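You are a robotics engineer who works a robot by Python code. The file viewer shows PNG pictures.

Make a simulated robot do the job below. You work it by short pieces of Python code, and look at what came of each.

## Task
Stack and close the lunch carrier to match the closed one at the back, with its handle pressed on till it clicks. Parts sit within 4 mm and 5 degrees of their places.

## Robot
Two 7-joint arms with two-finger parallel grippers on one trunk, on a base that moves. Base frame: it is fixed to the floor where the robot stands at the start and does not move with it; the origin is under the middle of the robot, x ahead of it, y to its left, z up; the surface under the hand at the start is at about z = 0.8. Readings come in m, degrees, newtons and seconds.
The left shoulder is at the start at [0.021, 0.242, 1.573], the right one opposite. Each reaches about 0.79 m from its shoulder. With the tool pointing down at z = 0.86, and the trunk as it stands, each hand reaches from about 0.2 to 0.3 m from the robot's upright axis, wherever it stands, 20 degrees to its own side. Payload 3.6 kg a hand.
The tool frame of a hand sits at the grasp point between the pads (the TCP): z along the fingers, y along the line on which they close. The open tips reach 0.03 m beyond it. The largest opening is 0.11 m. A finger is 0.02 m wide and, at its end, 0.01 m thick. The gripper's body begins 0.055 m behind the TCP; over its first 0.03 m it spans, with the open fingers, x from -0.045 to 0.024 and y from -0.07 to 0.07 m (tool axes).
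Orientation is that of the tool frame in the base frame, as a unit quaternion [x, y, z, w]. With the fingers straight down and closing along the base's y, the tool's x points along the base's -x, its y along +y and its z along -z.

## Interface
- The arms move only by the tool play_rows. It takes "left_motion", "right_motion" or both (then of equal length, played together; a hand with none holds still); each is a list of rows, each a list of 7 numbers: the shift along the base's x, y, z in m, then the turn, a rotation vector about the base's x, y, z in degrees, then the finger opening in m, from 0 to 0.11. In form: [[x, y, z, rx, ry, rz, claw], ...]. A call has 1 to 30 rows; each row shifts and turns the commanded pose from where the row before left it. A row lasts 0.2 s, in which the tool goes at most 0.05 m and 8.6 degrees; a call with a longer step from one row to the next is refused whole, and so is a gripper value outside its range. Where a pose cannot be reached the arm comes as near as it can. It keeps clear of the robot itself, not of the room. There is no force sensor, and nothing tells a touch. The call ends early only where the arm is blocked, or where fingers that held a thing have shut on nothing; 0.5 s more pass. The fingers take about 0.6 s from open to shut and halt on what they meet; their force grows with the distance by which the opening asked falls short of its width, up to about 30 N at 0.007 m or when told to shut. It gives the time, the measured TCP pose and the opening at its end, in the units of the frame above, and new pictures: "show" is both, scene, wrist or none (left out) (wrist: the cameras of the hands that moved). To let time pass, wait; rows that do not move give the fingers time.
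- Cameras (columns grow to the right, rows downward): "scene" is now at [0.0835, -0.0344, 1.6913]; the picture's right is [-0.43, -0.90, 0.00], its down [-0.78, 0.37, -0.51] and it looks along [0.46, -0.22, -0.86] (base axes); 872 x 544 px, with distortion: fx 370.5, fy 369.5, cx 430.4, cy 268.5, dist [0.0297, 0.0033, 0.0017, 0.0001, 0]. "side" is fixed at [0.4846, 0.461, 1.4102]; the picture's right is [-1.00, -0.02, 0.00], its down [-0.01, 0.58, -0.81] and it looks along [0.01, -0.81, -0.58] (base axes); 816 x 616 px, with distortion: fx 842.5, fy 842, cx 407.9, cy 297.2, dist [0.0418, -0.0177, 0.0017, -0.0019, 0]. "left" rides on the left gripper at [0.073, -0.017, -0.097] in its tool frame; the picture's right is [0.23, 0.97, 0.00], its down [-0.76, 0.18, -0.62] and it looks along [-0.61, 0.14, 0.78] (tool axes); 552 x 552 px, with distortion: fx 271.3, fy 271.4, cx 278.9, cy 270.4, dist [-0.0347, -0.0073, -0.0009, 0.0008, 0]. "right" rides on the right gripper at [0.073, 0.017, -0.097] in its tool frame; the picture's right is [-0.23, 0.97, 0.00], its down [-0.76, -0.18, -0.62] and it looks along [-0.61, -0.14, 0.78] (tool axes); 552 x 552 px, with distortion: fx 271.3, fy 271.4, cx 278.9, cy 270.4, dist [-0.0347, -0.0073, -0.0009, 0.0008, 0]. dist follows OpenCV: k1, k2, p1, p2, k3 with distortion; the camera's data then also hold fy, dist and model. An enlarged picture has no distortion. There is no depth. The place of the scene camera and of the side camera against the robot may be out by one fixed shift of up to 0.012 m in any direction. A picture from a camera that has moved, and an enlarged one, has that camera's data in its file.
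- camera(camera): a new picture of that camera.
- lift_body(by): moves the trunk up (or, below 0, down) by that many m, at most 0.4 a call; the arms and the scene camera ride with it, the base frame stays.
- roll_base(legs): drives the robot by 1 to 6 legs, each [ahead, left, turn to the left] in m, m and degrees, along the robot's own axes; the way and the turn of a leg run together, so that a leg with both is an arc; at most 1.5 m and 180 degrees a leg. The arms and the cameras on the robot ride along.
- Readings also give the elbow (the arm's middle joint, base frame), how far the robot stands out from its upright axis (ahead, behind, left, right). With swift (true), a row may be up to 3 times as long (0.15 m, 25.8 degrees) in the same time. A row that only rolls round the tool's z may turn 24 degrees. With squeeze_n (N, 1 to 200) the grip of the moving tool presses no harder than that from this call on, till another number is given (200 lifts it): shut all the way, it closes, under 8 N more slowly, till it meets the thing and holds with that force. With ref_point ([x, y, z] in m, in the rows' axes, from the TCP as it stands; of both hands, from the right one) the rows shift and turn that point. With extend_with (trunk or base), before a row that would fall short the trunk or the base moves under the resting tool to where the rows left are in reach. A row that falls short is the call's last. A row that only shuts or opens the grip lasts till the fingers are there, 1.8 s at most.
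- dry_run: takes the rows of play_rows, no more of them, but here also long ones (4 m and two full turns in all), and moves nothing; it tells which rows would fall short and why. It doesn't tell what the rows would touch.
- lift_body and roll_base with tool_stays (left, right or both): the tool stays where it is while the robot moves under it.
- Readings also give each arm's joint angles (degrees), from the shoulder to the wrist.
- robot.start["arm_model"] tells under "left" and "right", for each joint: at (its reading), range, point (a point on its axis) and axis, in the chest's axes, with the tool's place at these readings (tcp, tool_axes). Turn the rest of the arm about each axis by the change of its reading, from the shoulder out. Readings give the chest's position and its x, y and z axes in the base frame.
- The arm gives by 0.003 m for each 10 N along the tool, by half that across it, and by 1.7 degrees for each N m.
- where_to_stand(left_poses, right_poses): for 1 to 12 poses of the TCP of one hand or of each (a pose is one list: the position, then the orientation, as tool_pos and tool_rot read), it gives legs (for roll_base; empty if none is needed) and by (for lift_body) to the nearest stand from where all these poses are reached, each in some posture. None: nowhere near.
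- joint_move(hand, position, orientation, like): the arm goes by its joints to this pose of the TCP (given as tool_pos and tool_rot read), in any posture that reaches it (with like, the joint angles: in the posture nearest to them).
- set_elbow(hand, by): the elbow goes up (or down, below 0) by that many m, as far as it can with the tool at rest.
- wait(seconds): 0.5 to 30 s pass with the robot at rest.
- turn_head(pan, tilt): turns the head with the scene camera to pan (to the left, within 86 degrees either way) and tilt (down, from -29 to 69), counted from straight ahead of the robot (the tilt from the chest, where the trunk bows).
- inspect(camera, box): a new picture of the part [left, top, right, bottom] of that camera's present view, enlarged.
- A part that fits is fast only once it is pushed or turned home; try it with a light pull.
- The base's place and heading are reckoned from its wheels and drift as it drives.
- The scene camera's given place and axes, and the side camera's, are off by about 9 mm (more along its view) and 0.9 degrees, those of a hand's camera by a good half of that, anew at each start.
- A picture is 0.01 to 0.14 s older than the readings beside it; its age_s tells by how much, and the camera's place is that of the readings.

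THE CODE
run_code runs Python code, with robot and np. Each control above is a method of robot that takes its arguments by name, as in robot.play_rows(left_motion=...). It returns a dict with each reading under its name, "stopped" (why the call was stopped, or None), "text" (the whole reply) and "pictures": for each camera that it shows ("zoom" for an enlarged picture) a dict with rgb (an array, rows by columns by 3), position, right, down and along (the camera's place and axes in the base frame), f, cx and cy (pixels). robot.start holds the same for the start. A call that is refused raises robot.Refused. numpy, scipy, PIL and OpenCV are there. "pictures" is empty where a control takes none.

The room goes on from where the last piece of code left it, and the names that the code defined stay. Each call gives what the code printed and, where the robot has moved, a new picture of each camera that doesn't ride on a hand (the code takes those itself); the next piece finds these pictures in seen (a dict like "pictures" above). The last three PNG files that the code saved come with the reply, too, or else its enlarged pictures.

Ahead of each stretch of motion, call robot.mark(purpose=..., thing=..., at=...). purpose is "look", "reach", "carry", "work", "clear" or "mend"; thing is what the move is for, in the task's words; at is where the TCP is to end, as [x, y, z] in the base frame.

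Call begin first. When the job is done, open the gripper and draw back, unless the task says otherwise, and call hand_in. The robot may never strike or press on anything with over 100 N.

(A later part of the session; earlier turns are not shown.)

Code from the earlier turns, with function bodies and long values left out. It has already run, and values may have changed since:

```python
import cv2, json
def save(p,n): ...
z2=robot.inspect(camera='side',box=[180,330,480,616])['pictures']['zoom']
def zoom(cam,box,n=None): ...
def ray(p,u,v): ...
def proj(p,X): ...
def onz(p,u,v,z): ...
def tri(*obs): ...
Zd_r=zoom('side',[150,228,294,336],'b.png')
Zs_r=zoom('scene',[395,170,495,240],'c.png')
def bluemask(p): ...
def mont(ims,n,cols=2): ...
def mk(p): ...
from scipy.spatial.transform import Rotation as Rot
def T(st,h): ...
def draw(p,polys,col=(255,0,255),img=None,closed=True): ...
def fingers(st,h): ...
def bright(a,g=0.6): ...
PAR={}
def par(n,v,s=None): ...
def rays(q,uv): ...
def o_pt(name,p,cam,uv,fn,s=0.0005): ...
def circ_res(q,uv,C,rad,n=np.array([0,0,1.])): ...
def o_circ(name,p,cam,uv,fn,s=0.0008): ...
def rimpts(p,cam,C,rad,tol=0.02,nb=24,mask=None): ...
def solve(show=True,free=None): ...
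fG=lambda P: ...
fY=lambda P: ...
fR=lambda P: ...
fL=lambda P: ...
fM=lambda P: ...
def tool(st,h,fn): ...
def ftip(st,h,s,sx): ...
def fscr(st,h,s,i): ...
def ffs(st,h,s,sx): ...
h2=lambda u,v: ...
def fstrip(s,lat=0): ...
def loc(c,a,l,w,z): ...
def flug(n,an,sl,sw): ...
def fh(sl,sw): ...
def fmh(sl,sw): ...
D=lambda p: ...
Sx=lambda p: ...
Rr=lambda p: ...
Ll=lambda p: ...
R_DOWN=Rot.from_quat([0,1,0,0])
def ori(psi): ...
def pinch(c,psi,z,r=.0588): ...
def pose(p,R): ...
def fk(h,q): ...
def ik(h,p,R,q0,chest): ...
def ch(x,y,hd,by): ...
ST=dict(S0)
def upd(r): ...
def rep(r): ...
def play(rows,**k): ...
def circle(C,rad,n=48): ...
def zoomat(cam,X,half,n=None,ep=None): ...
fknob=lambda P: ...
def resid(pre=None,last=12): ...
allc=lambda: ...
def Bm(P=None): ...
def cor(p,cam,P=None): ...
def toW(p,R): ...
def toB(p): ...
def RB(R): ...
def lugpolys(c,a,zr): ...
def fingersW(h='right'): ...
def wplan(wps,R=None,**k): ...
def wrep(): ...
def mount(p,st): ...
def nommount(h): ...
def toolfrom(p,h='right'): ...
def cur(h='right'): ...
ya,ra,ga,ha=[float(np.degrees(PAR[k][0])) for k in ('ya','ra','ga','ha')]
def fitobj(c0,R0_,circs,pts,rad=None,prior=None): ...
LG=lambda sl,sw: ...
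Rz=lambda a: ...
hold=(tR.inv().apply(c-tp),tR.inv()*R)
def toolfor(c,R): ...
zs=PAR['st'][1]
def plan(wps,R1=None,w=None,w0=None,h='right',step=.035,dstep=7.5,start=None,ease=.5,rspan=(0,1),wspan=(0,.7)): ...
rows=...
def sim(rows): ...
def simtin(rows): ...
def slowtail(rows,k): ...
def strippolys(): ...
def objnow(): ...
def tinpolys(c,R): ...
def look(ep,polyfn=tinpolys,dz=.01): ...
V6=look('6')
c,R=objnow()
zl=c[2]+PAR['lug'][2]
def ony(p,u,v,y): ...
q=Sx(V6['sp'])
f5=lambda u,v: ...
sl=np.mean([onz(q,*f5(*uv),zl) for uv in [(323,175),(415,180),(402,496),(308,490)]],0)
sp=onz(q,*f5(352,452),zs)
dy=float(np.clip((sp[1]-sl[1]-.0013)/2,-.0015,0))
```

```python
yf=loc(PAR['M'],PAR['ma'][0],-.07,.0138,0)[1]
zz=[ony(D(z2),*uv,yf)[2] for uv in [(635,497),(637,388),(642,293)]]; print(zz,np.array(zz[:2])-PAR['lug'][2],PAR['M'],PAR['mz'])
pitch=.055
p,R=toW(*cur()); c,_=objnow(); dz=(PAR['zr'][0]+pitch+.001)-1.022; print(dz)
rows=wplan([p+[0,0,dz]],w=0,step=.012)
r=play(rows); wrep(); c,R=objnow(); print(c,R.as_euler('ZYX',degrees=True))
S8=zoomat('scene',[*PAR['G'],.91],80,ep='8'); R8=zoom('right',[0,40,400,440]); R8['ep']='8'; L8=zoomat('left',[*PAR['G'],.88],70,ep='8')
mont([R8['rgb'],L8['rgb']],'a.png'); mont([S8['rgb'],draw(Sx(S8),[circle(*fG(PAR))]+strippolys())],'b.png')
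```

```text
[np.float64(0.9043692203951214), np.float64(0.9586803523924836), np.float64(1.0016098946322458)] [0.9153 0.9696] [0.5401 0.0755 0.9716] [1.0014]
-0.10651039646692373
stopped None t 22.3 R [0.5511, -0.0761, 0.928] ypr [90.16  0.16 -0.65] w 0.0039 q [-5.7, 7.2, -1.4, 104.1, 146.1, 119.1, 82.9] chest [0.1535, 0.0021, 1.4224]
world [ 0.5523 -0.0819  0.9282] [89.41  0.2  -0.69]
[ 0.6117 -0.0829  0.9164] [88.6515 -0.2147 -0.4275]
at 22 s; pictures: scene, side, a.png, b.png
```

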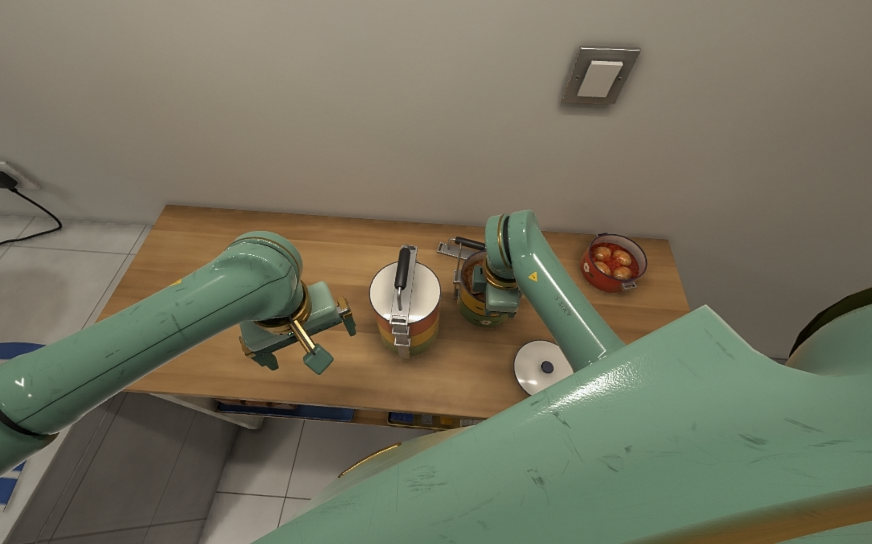

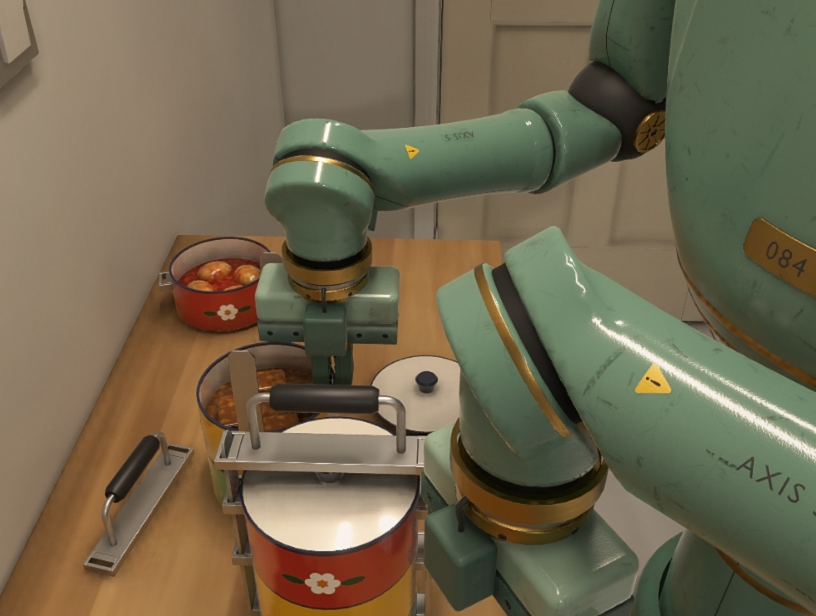

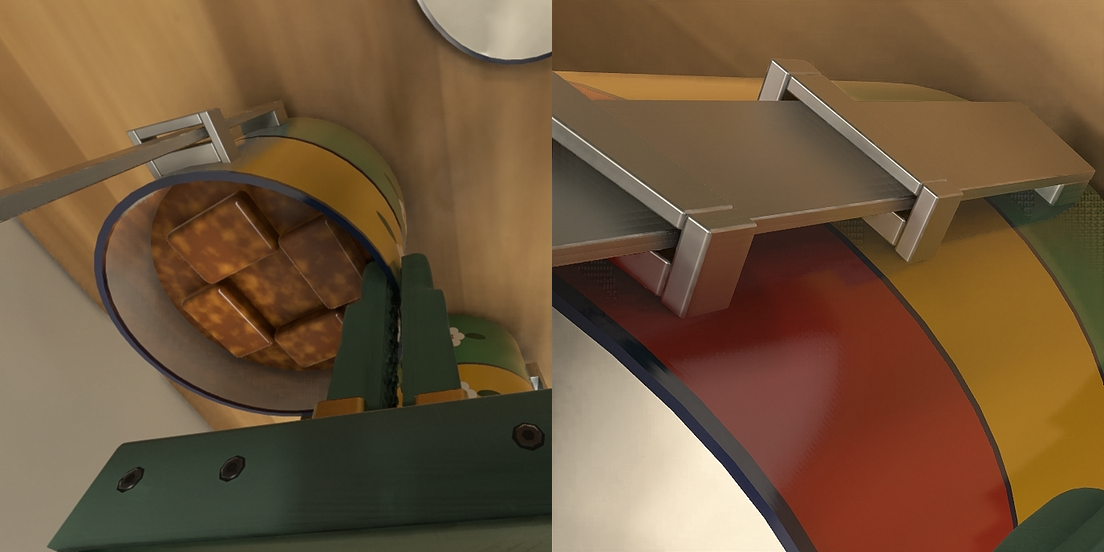

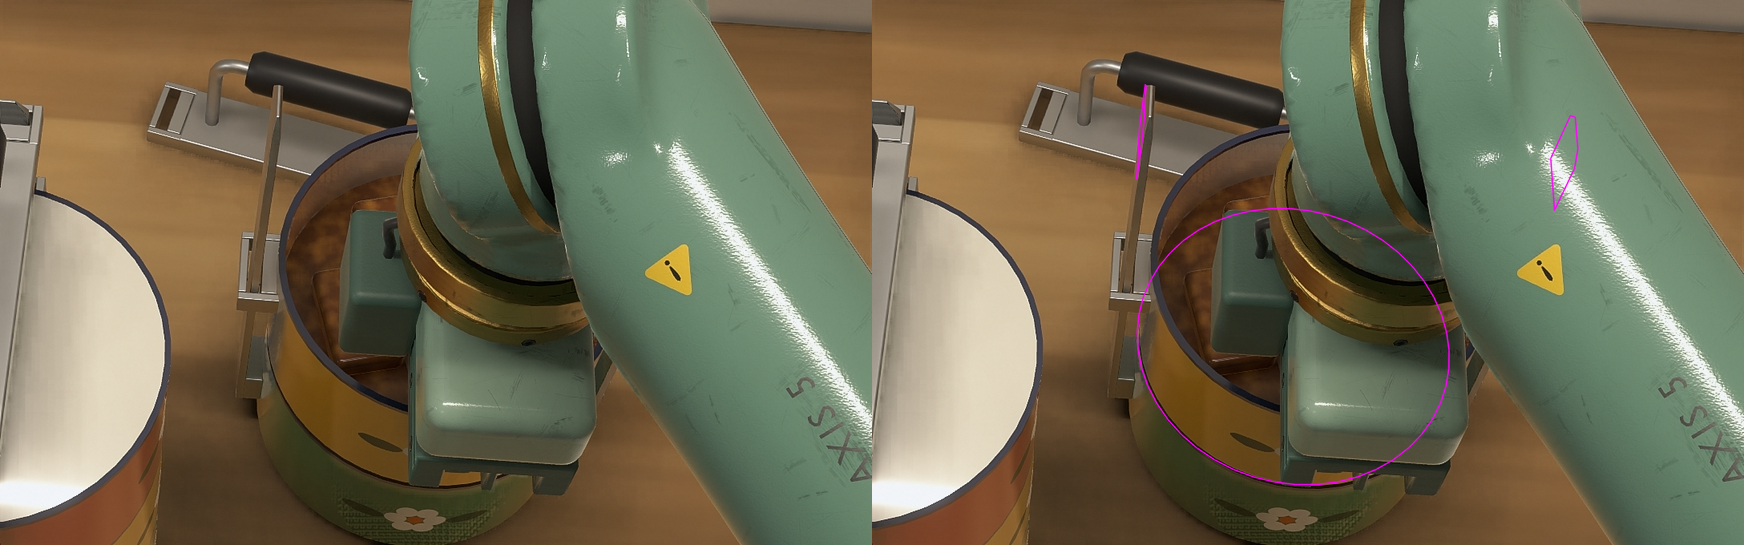

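```python
r=play([[0,0,-.0015,0,0,0,0]])
p,R=toW(*cur())
robot.mark(purpose='clear',thing='yellow tin of the lunch carrier',at=[float(x) for x in toB(p+[0,0,.04])])
r=play([[0,0,0,0,0,0,.02]]); wrep()
g=pinch(PAR['Rd'],ra,PAR['zr'][0]+.0115,.0584); print(g,ra)
p,R=toW(*cur())
rows=wplan([p+[0,0,.035],[.550,-.11,.995],[.565,-.205,1.0],[.65,-.287,.975],g+[0,0,.045]],ori(ra),w=.02,step=.035,rspan=(.2,.95))
dr=robot.dry_run(right_motion=rows)['text']; print(len(rows),dr)
if dr.startswith('every'):
    robot.mark(purpose='reach',thing='red tin of the lunch carrier',at=[float(x) for x in toB(g)])
    r=play(rows); wrep()
R9=zoom('right',[40,50,360,370]); R9['ep']='9'; S9=zoomat('scene',[*PAR['G'],.92],85,ep='9'); D9=zoomat('side',[*PAR['Rd'],.87],90)
mont([draw(Rr(R9),[circle(*fR(PAR))]+lugpolys(PAR['Rd'],PAR['ra'][0],PAR['zr'][0])),draw(D(D9),fingersW())],'a.png')
mont([draw(Sx(S9),[circle([*PAR['G'],.9148],.0588)]+strippolys())],'b.png',1)
```

```text
stopped None t 22.7 R [0.552, -0.0757, 0.9261] ypr [90.16  0.16 -0.65] w 0.0039 q [-5.7, 7.1, -1.3, 103.7, 146.2, 118.7, 82.9] chest [0.1535, 0.0021, 1.4224]
stopped None t 23.5 R [0.5517, -0.076, 0.9264] ypr [90.16  0.24 -0.57] w 0.02 q [-5.7, 7.0, -1.2, 103.7, 146.2, 118.6, 82.9] chest [0.153, 0.0021, 1.4224]
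world [ 0.5519 -0.0825  0.9261] [89.41  0.14 -0.63]
[ 0.6988 -0.307   0.871 ] 13.769708244858114
16 every row is in reach
stopped None t 27.2 R [0.7016, -0.2978, 0.9144] ypr [14.25  0.31  0.27] w 0.02 q [16.6, 12.9, 44.4, 69.0, 143.3, 108.5, 115.7] chest [0.1525, 0.0021, 1.422]
world [ 0.6987 -0.3049  0.915 ] [13.36  0.26  0.2 ]
at 27 s; pictures: scene, side, a.png, b.png
```

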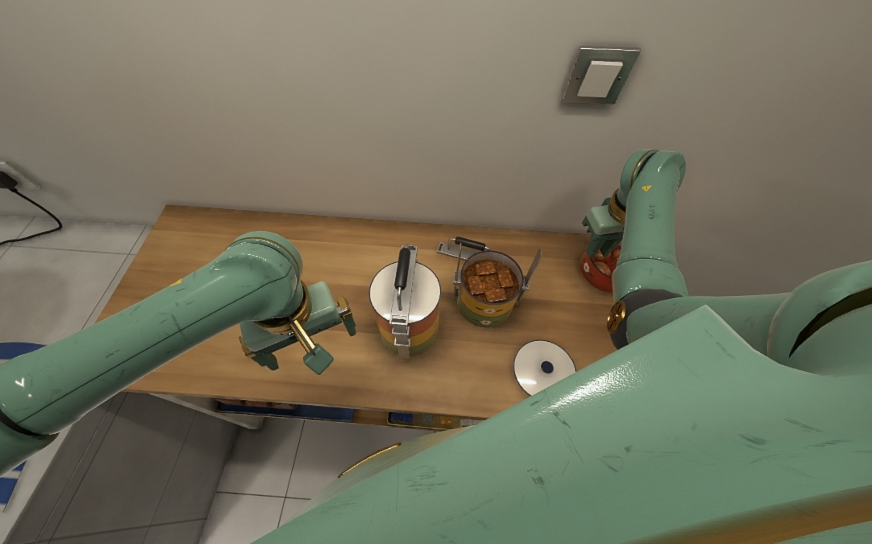

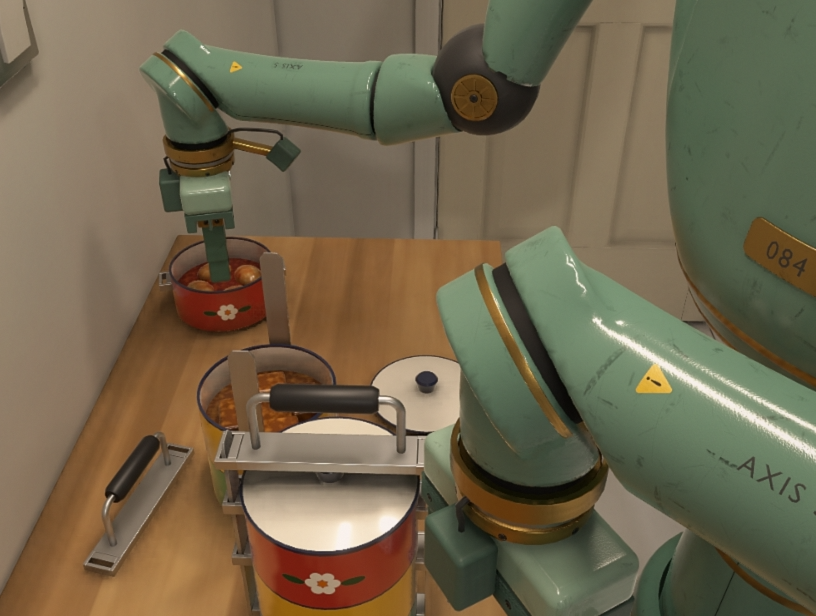

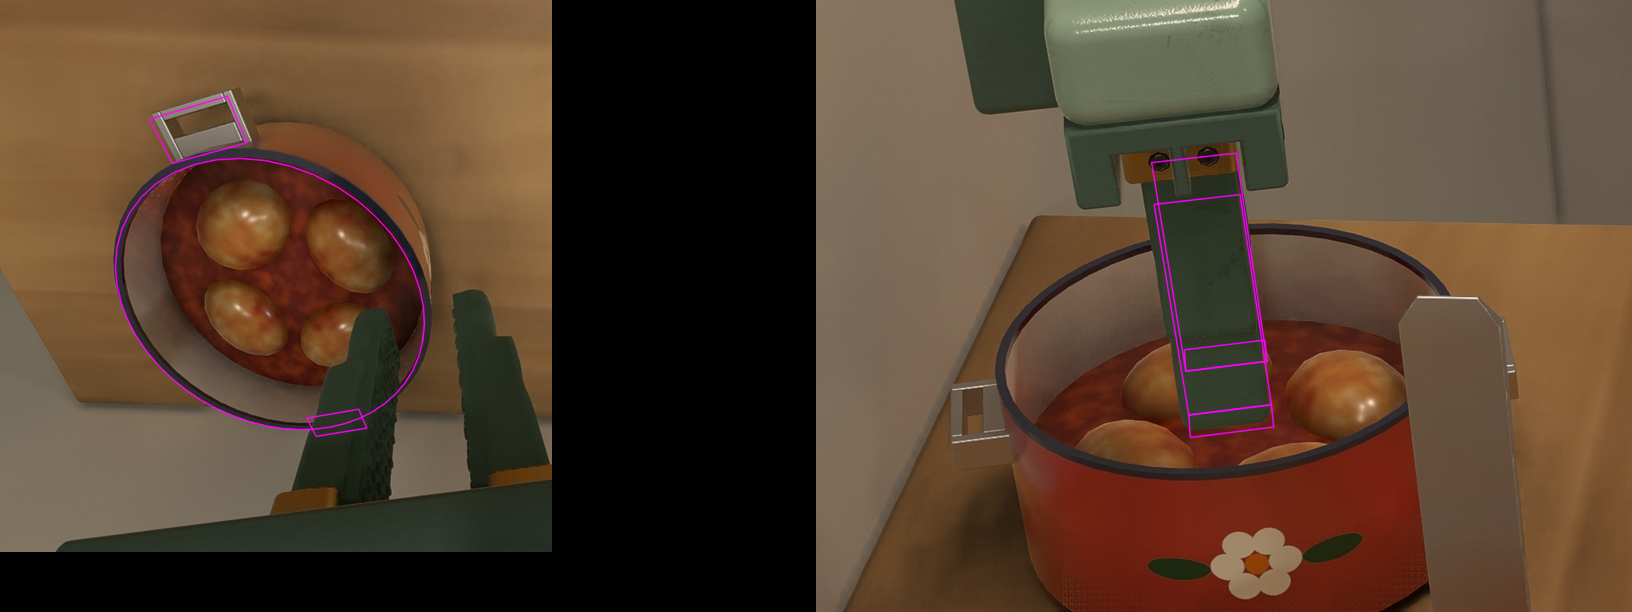

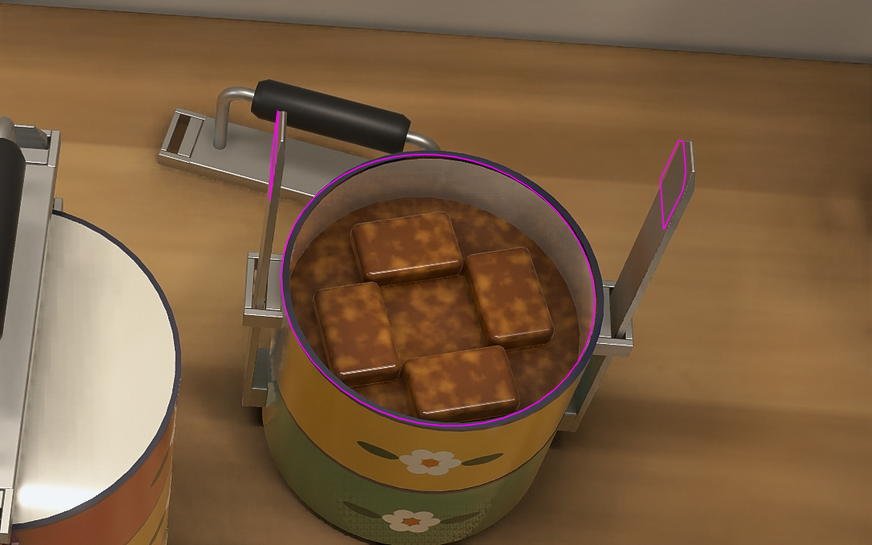

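```python
uv=rimpts(R9,'right',*fR(PAR),tol=.008)
c,R=fitobj(fR(PAR)[0],Rz(ra),[(Rr(R9),uv)],[(Rr(R9),(153,114),LG(-1,-1)),(Rr(R9),(233,91),LG(-1,1))],prior=.006)
ra2=R.as_euler('ZYX',degrees=True)[0]
g=pinch(c,ra2,c[2]+.0115,.0584); print(g)
r=play(wplan([g+[0,0,.022],g],ori(ra2),w=.02,step=.015)); wrep()
r=play([[0,0,0,0,0,0,0]]); wrep()
robot.mark(purpose='carry',thing='red tin of the lunch carrier',at=[float(x) for x in toB(pinch(PAR['G'],ga,.981,.0584))])
p,R=toW(*cur())
r=play(wplan([p+[-.002,0,.025],p+[-.015,.003,.06]],w=0,step=.02)); wrep()
R10=zoom('right',[0,60,340,400]); R10['ep']='10'; D10=zoomat('side',[.70,-.36,.91],90)
c10,Rc10=objnow()
mont([draw(q,tinpolys(c10,Rc10)) for q in (Rr(R10),D(D10))],'a.png')
R10m=zoomat('right',c10+Rc10.apply([-.067,0,-.011]),55,'b.png',ep='10')
```

```text
obj [ 0.7114 -0.3624  0.8589] [13.57 -0.06 -0.04] rms 0.25
[ 0.6977 -0.3056  0.8704]
stopped None t 28.4 R [0.6998, -0.2997, 0.8702] ypr [14.7  -0.36  0.07] w 0.02 q [20.4, 11.7, 51.2, 57.7, 143.7, 94.2, 117.2] chest [0.1522, 0.0018, 1.4216]
world [ 0.6974 -0.3083  0.8696] [13.98 -0.31 -0.08]
stopped None t 28.9 R [0.7009, -0.2979, 0.8699] ypr [14.82 -0.34 -0.04] w 0.0043 q [20.5, 11.6, 51.2, 57.6, 143.7, 94.1, 117.3] chest [0.1522, 0.0021, 1.4216]
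world [ 0.6983 -0.3065  0.8697] [13.97 -0.19  0.05]
stopped stopped in row 5 (right hand): the held thing left the tool; the commanded pose is now the measured one t 30.3 R [0.6872, -0.2955, 0.9284] ypr [14.82 -0.33 -0.16] w 0.0 q [15.4, 9.0, 47.7, 76.8, 138.2, 113.4, 109.9] chest [0.1524, 0.002, 1.4216]
world [ 0.6847 -0.3033  0.9277] [14.06 -0.33 -0.07]
at 30 s; pictures: scene, side, a.png, b.png
```

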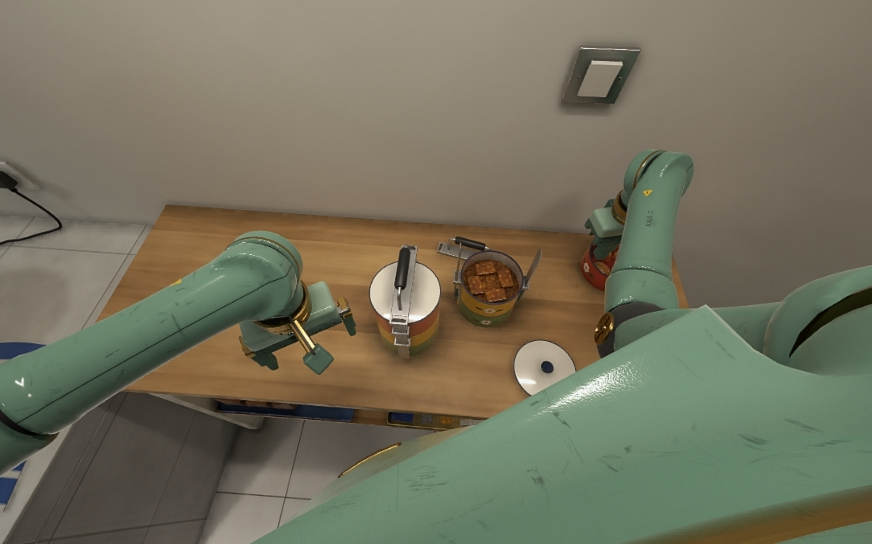

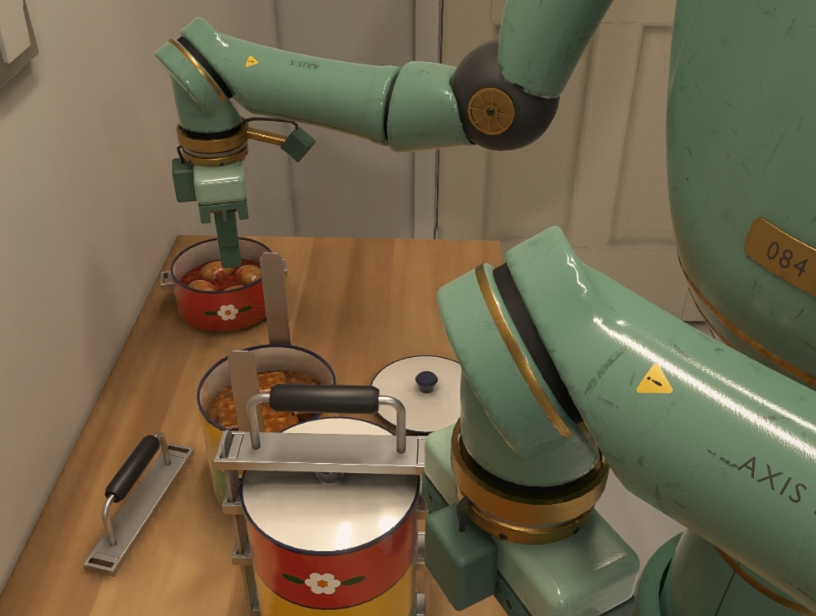

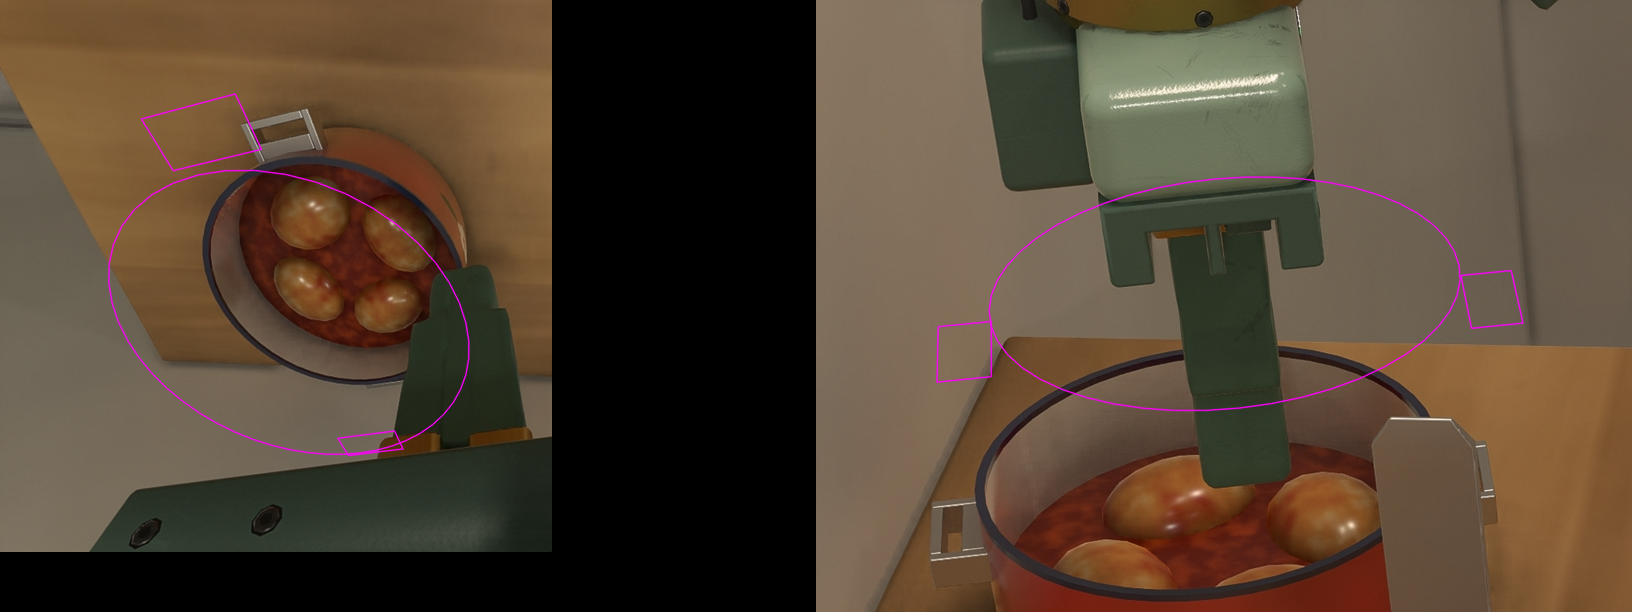

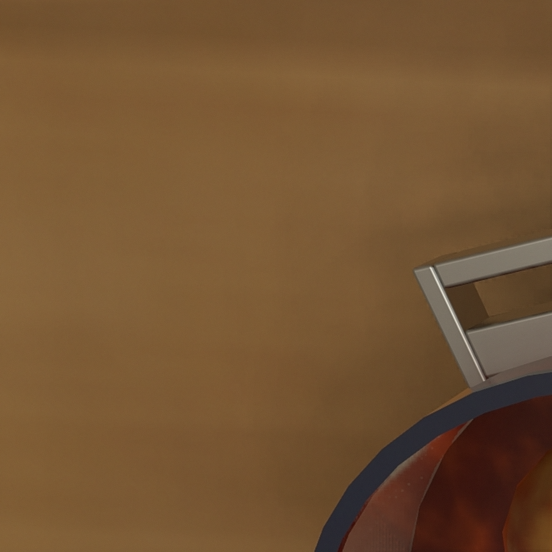

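```python
print(r['text'])
R11=zoom('right',[100,110,310,320]); R11['ep']='11'
uv=rimpts(R10,'right',*fR(PAR),tol=.01); uvD=rimpts(D10,'side',*fR(PAR),tol=.01)
c,R=fitobj(fR(PAR)[0],Rz(ra),[(Rr(R10),uv)],[(Rr(R10),(242,126),LG(-1,-1)),(Rr(R10),(308,110),LG(-1,1))],prior=.006)
cR,ra2=c,R.as_euler('ZYX',degrees=True)[0]
def topview(q,c,a,z,half=.075,n=600):
    l,w=np.meshgrid(np.linspace(-half,half,n),np.linspace(half,-half,n)); a=np.radians(a)
    X=np.c_[c[0]+l.ravel()*np.cos(a)-w.ravel()*np.sin(a),c[1]+l.ravel()*np.sin(a)+w.ravel()*np.cos(a),np.full(n*n,z)]
    uv=proj(q,X).astype(np.float32).reshape(n,n,2); im=cv2.remap(q['rgb'],uv[...,0],uv[...,1],cv2.INTER_LINEAR)
    px=lambda l,w:(int((l+half)/(2*half)*n),int((half-w)/(2*half)*n))
    cv2.rectangle(im,px(-.01,.0584-.007),px(.01,.0584-.017),(0,255,0),1); cv2.rectangle(im,px(-.01,.0564),px(.01,.0464),(0,255,255),1)
    return im
mont([bright(topview(Rr(R9),[.7114,-.3624],13.57,.832),.7),bright(topview(Rr(R11),c,ra2,.832),.7),bright(topview(Sx(Zs_r),PAR['Rd'],ra,.832),.7)],'a.png',3)
D11=zoom('side',[150,228,294,336]); mont([Zd_r['rgb'],D11['rgb']],'b.png')
```

```text
time_s: 30.3
left_tool_pos: [0.4255, 0.2077, 1.0069]
left_tool_rot: [-0.263, 0.965, 0.0, -0.001]
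left_width: 0.11
left_joint angles: [50.2, 18.6, -83.0, 97.3, 85.0, -106.8, 111.0]
left_elbow: [0.2114, 0.3998, 1.2246]
right_tool_pos: [0.6872, -0.2955, 0.9284]
right_tool_rot: [-0.129, 0.992, -0.001, 0.003]
right_width: 0.0
right_joint angles: [15.4, 9.0, 47.7, 76.8, 138.2, 113.4, 109.9]
right_elbow: [0.4083, -0.2088, 1.1324]
right joints allow a turn about the tool's z of: [80.0, -300.0]
trunk travel left (down, up): [-0.535, 0.228]
robot x, y, heading: [0.1474, -0.0015, 30.5]
stands out: [0.402, 0.281, 0.373, 0.588]
chest position: [0.1524, 0.002, 1.4216]
chest axes: [[0.8621, 0.5063, -0.0184], [-0.5064, 0.8623, 0.0002], [0.0159, 0.0091, 0.9998]]
head pan, tilt: [-25.4, 59.4]
stopped in row 5 (right hand): the held thing left the tool; the commanded pose is now the measured one
obj [ 0.7109 -0.363   0.8586] [12.75 -0.15 -0.05] rms 0.71
at 30 s; pictures: a.png, b.png
```

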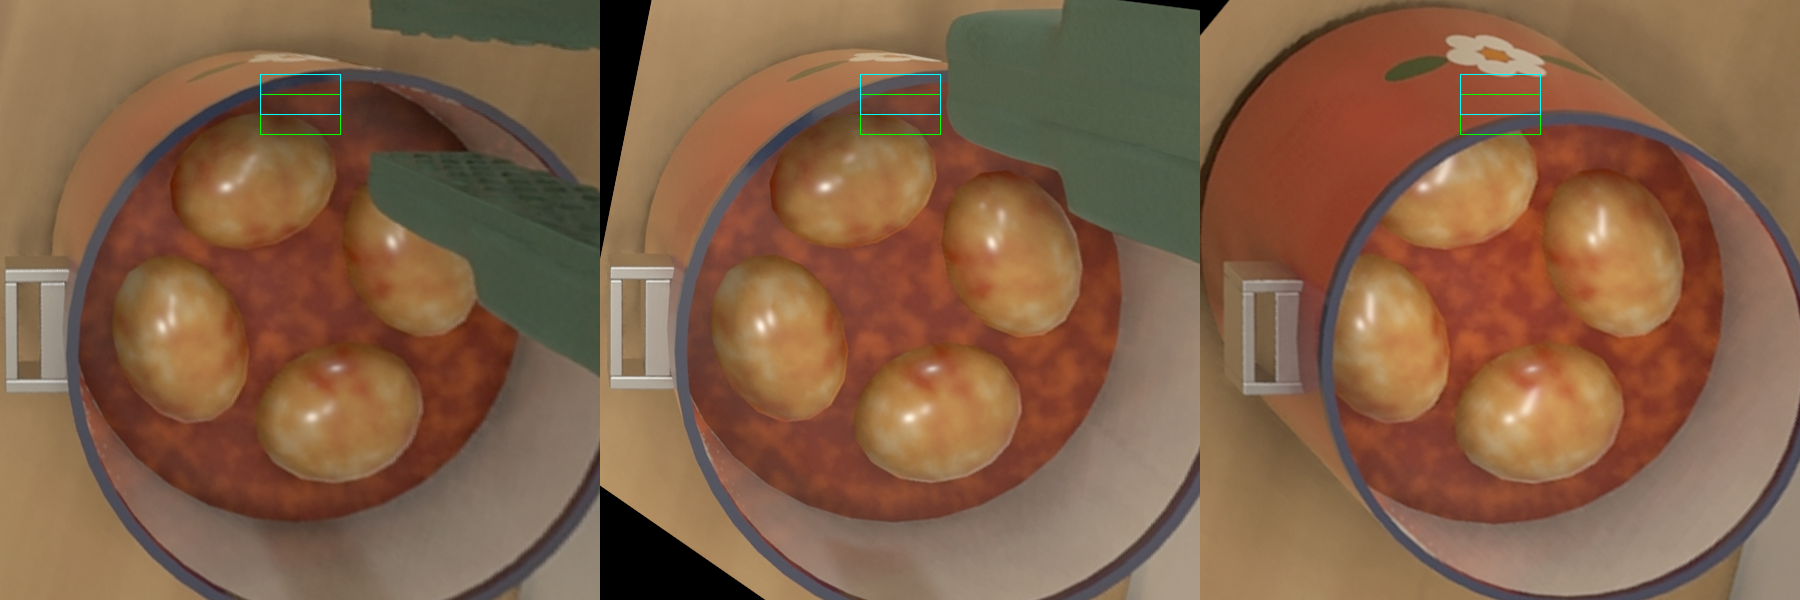

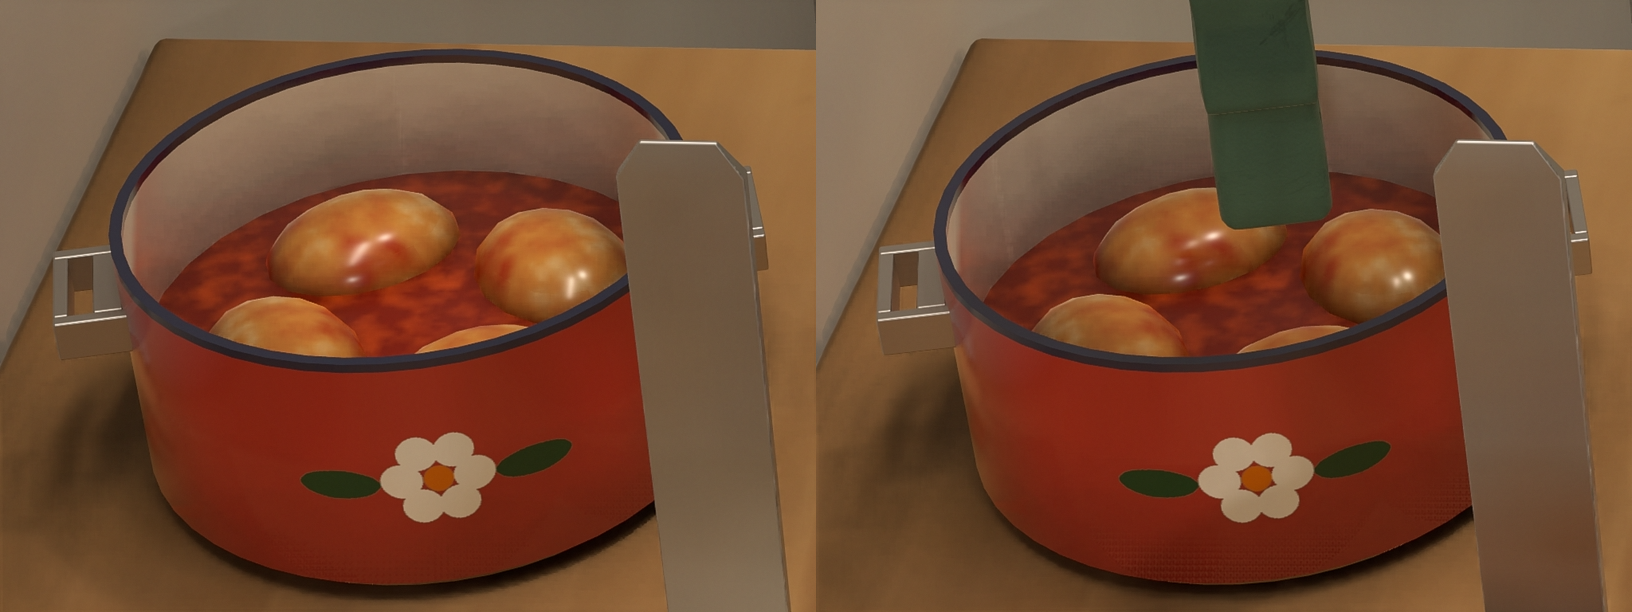

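```python
ra2=13.0
g=pinch(cR,ra2,cR[2]+.0063,.0584); print(g)
robot.mark(purpose='mend',thing='red tin of the lunch carrier',at=[float(x) for x in toB(g)])
r=play(wplan([g+[0,0,.036],g+[0,0,.02],g],ori(ra2),w=.014,step=.012)); wrep()
R12=zoom('right',[0,60,340,400]); R12['ep']='12'
r=play([[0,0,0,0,0,0,0]]*3); wrep()
R13=zoom('right',[0,60,340,400]); R13['ep']='13'; F13=zoom('right',[235,200,345,310])
mont([R12['rgb'],R13['rgb'],bright(F13['rgb'])],'a.png',3)
```

```text
[ 0.6978 -0.3061  0.8649]
stopped None t 32.7 R [0.7, -0.2981, 0.8659] ypr [13.89 -0.11 -0.01] w 0.0139 q [21.9, 10.9, 53.9, 56.3, 141.7, 92.6, 117.4] chest [0.1522, 0.0023, 1.4217]
world [ 0.6978 -0.306   0.8663] [13.16 -0.13 -0.09]
stopped None t 33.7 R [0.6997, -0.2984, 0.866] ypr [13.67 -0.21 -0.14] w 0.0042 q [21.9, 10.9, 53.9, 56.5, 141.7, 92.5, 117.4] chest [0.152, 0.0024, 1.4216]
world [ 0.6976 -0.3062  0.8664] [13.06 -0.2  -0.13]
at 34 s; pictures: scene, side, a.png
```

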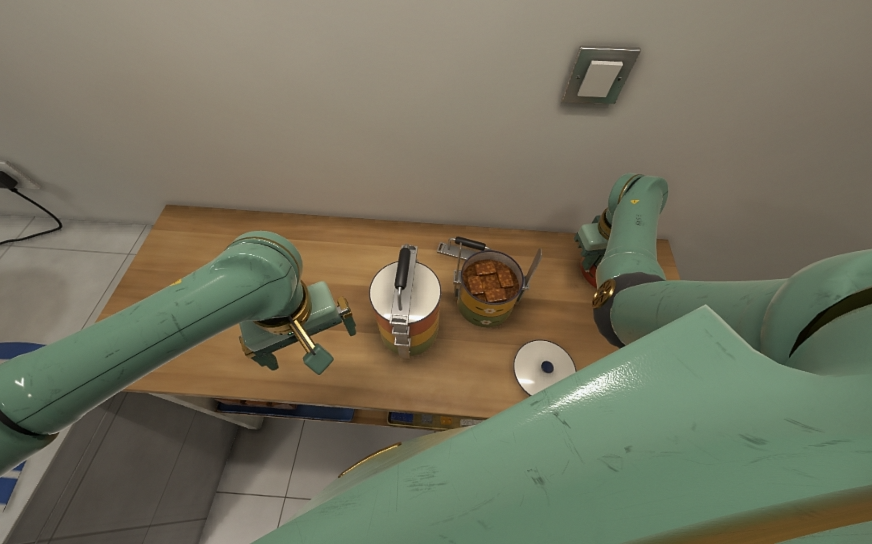

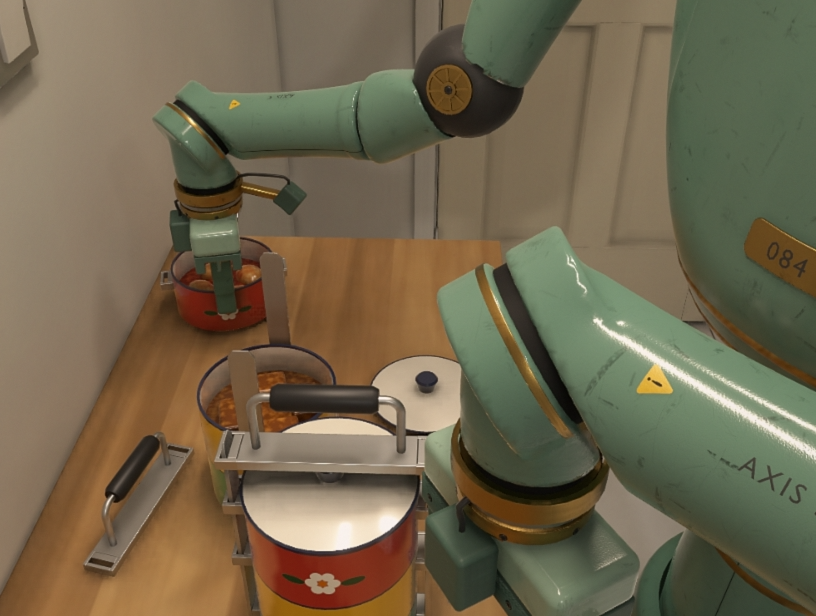

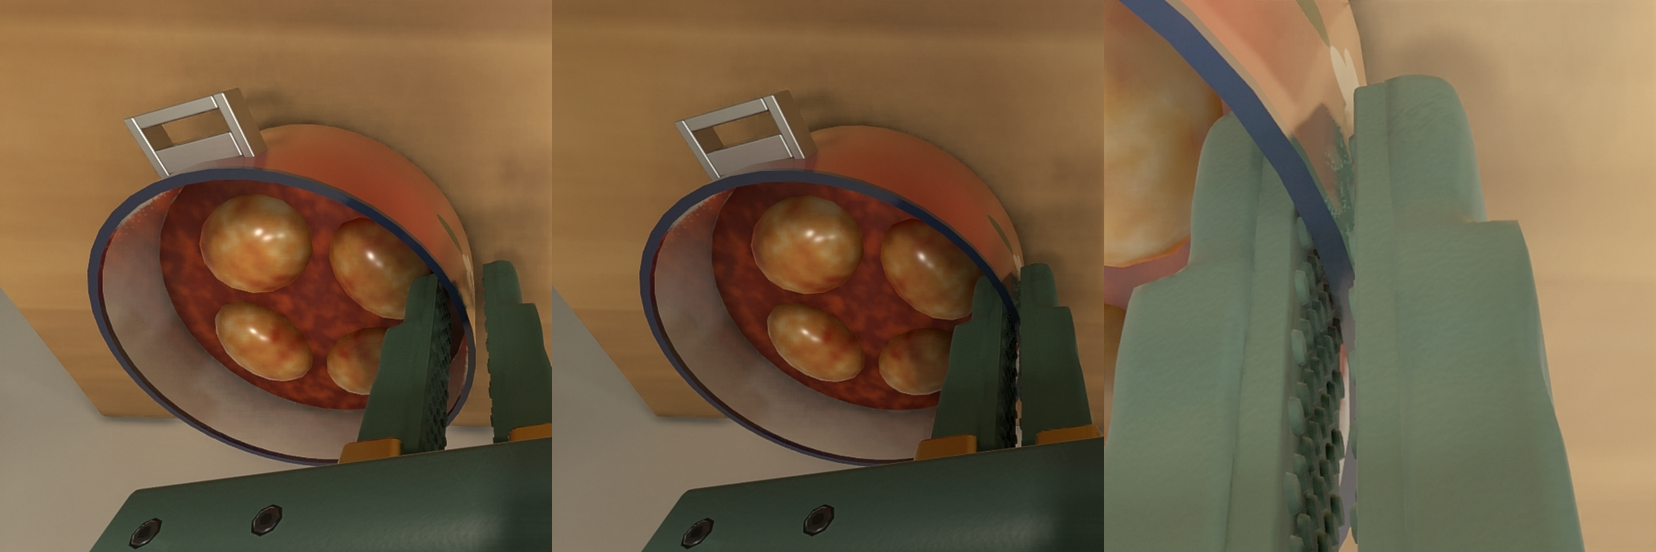

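```python
robot.mark(purpose='carry',thing='red tin of the lunch carrier',at=[float(x) for x in toB(pinch(PAR['G'],ga,.977,.0584))])
r=play([[0,0,z,0,0,0,0] for z in (.002,.003,.004,.003)]); wrep()
R14=zoom('right',[0,60,340,400]); R14['ep']='14'; D14=zoom('side',[150,220,294,328])
mont([R14['rgb'],(R14['rgb']//2+R13['rgb']//2)],'a.png',2); save(D14,'b.png')
```

```text
stopped None t 35.0 R [0.6991, -0.2989, 0.8761] ypr [13.78 -0.17  0.44] w 0.0042 q [21.2, 10.5, 53.6, 59.6, 141.0, 96.2, 115.6] chest [0.1527, 0.0018, 1.4216]
world [ 0.6952 -0.3061  0.8762] [13.11 -0.11  0.45]
at 35 s; pictures: scene, side, a.png, b.png
```

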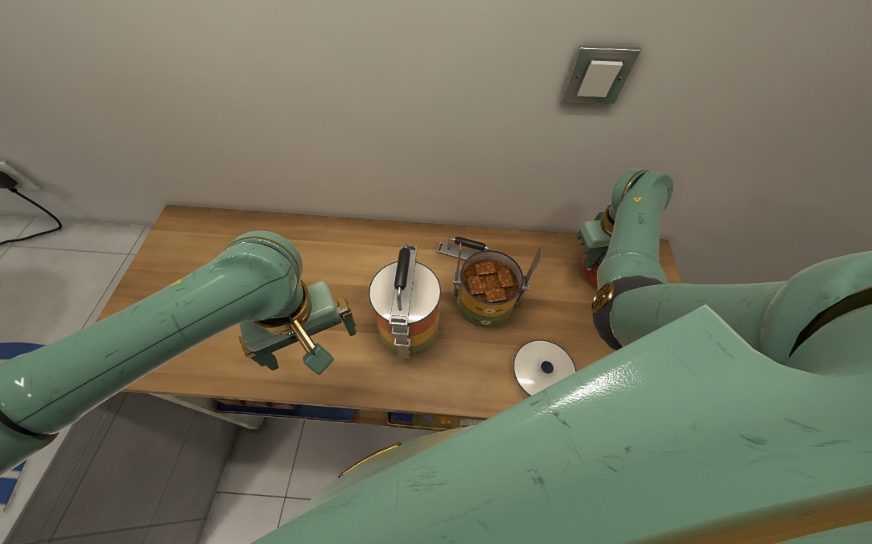

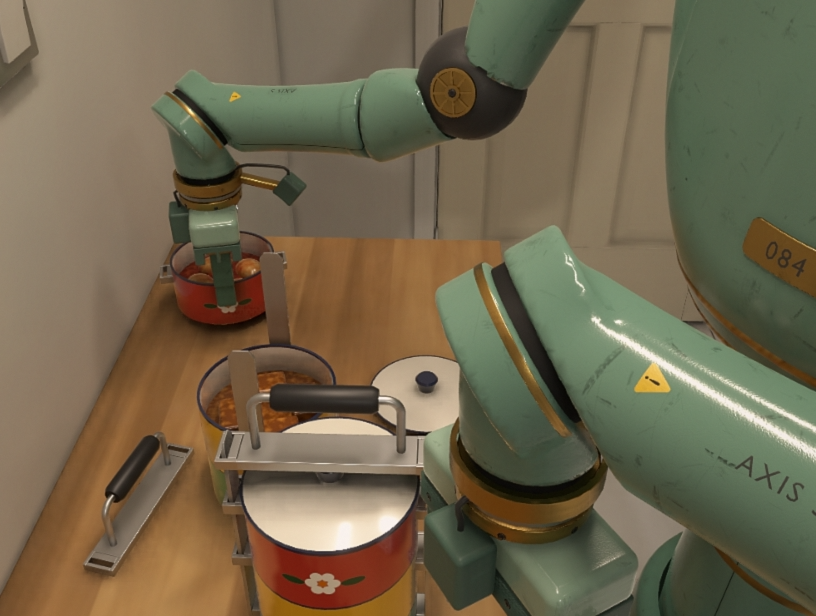

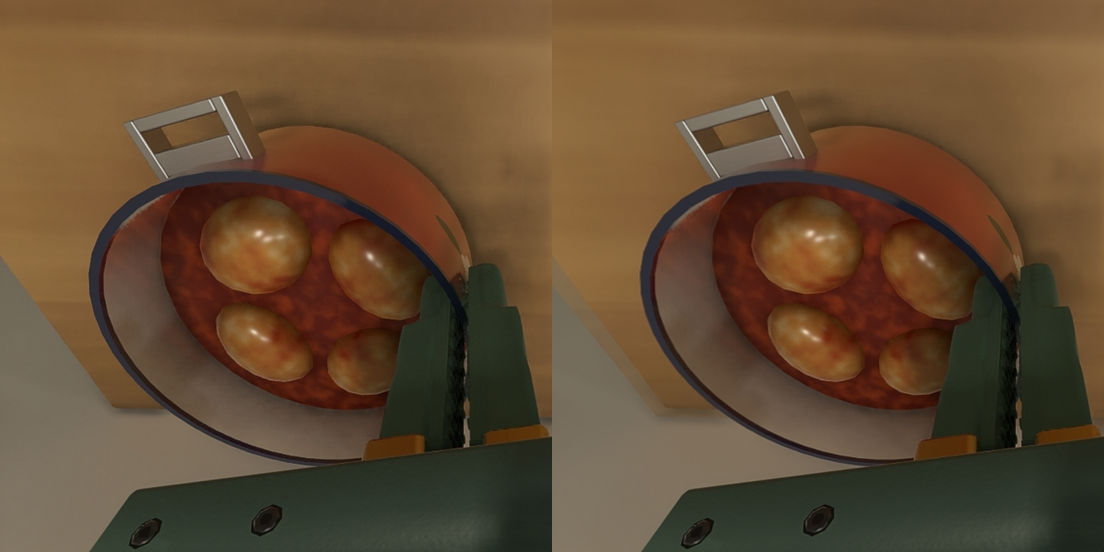

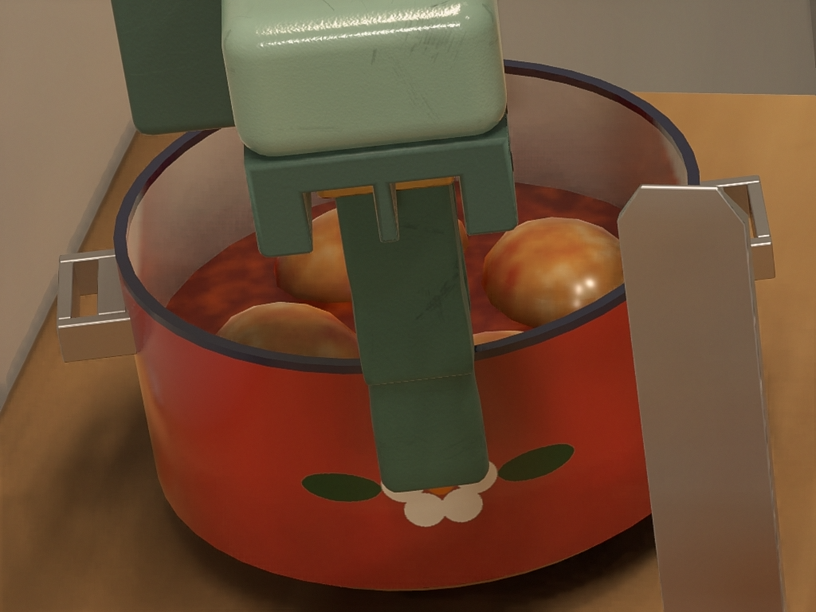

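```python
c14=cR+[-.001,0,.01]
uvR=rimpts(R14,'right',c14,.0588,tol=.008); uvD=rimpts(D14,'side',c14,.0588,tol=.008)
ptsR=[(Rr(R14),(124,123),LG(-1,-1)),(Rr(R14),(222,95),LG(-1,1))]
ptsD=[(D(D14),(759,176),LG(-1,-1)),(D(D14),(772,243),LG(-1,1)),(D(D14),(58,326),LG(1,1)),(D(D14),(60,256),LG(1,-1))]
tp,tR=toW(*cur())
for cs,ps in (([(D(D14),uvD)],ptsD),([(Rr(R14),uvR),(D(D14),uvD)],ptsR+ptsD),([(Rr(R14),uvR)],ptsR)):
    c,R=fitobj(c14,Rz(ra2),cs,ps); print('  in tool',tR.inv().apply(c-tp),np.round((R_DOWN*tR.inv()*R).as_euler('ZYX',degrees=True),2))
hold=(tR.inv().apply(c-tp),tR.inv()*Rz(.4)*R)
def cur(h='right'):
    p,R=toolfrom(robot.camera(camera=h)['pictures'][h],h)
    return (p+np.array(ST[h+'_tool_pos']))/2,Rot.from_quat([R.as_quat(),ST[h+'_tool_rot']]).mean()
pe,Re=toolfor([PAR['G'][0]-.0005,PAR['G'][1]-.0003,zs+.019+.010],Rz(ga)); print(pe,toB(pe),(RB(Re)*R_DOWN.inv()).as_euler('ZYX',degrees=True))
rows=wplan([[.685,-.303,.92],[.64,-.285,1.02],[.59,-.235,1.095],[.56,-.16,1.103],pe+[0,-.012,.052],pe+[0,0,.03],pe],Re,w=0,step=.03,rspan=(.1,.84))
print(len(rows),robot.dry_run(right_motion=rows)['text']); simtin(rows)
```

```text
obj [ 0.7106 -0.3656  0.8683] [12.96  0.11  0.61] rms 0.31
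  in tool [-0.0015 -0.0615  0.0074] [-0.15  0.22  0.16]
obj [ 0.7088 -0.3623  0.8706] [13.79 -0.56  0.74] rms 1.32
  in tool [-0.0005 -0.0579  0.0052] [ 0.68 -0.44  0.29]
obj [ 0.7079 -0.3633  0.8701] [12.97 -0.74  1.05] rms 0.11
  in tool [ 0.0006 -0.0586  0.0057] [-0.14 -0.63  0.61]
[ 0.5525 -0.0808  1.0447] [ 0.5511 -0.0751  1.0447] [89.2805  0.6241 -0.6095]
20 every row is in reach
[ 0.6943 -0.3059  0.885 ] tin [ 0.707  -0.3631  0.8788] bottom-top -0.193 d strip 0.174 13.3
[ 0.6901 -0.3046  0.9024] tin [ 0.7027 -0.3619  0.8963] bottom-top -0.175 d strip 0.171 13.3
[ 0.6828 -0.3023  0.9267] tin [ 0.6968 -0.3592  0.9206] bottom-top -0.151 d strip 0.166 14.6
[ 0.6737 -0.2993  0.9507] tin [ 0.6932 -0.3546  0.9447] bottom-top -0.127 d strip 0.160 20.3
[ 0.6633 -0.2956  0.9744] tin [ 0.6882 -0.3487  0.9685] bottom-top -0.103 d strip 0.153 25.9
[ 0.6521 -0.291   0.9973] tin [ 0.682  -0.3414  0.9915] bottom-top -0.080 d strip 0.144 31.5
[ 0.6407 -0.2854  1.0188] tin [ 0.6754 -0.3326  1.0131] bottom-top -0.059 d strip 0.134 37.2
[ 0.6286 -0.2774  1.041 ] tin [ 0.6678 -0.321   1.0354] bottom-top -0.036 d strip 0.120 42.8
[ 0.6156 -0.2661  1.0641] tin [ 0.6589 -0.3056  1.0586] bottom-top -0.013 d strip 0.103 48.4
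[ 0.6027 -0.2521  1.0835] tin [ 0.6497 -0.2872  1.0781] bottom-top 0.006 d strip 0.082 54.1
[ 0.5909 -0.2363  1.0946] tin [ 0.6411 -0.2667  1.0893] bottom-top 0.018 d strip 0.060 59.7
[ 0.5798 -0.2167  1.0986] tin [ 0.6327 -0.2421  1.0933] bottom-top 0.022 d strip 0.034 65.3
[ 0.5691 -0.1921  1.1015] tin [ 0.6243 -0.2121  1.0963] bottom-top 0.025 d strip 0.003 71.0
[ 0.5613 -0.1662  1.1029] tin [ 0.6181 -0.1807  1.0978] bottom-top 0.026 d strip -0.029 76.6
[ 0.5569 -0.1398  1.1025] tin [ 0.6149 -0.1487  1.0974] bottom-top 0.026 d strip -0.055 82.2
[ 0.5537 -0.112   1.1003] tin [ 0.6123 -0.1151  1.0952] bottom-top 0.024 d strip -0.025 87.9
[ 0.5525 -0.0912  1.0959] tin [ 0.6112 -0.0934  1.0908] bottom-top 0.019 d strip -0.003 88.7
[ 0.5525 -0.0808  1.0718] tin [ 0.6112 -0.083   1.0667] bottom-top -0.005 d strip 0.007 88.7
[ 0.5525 -0.0808  1.0541] tin [ 0.6112 -0.083   1.049 ] bottom-top -0.023 d strip 0.007 88.7
[ 0.5525 -0.0808  1.0447] tin [ 0.6112 -0.083   1.0396] bottom-top -0.032 d strip 0.007 88.7
at 35 s; pictures: scene, side
```

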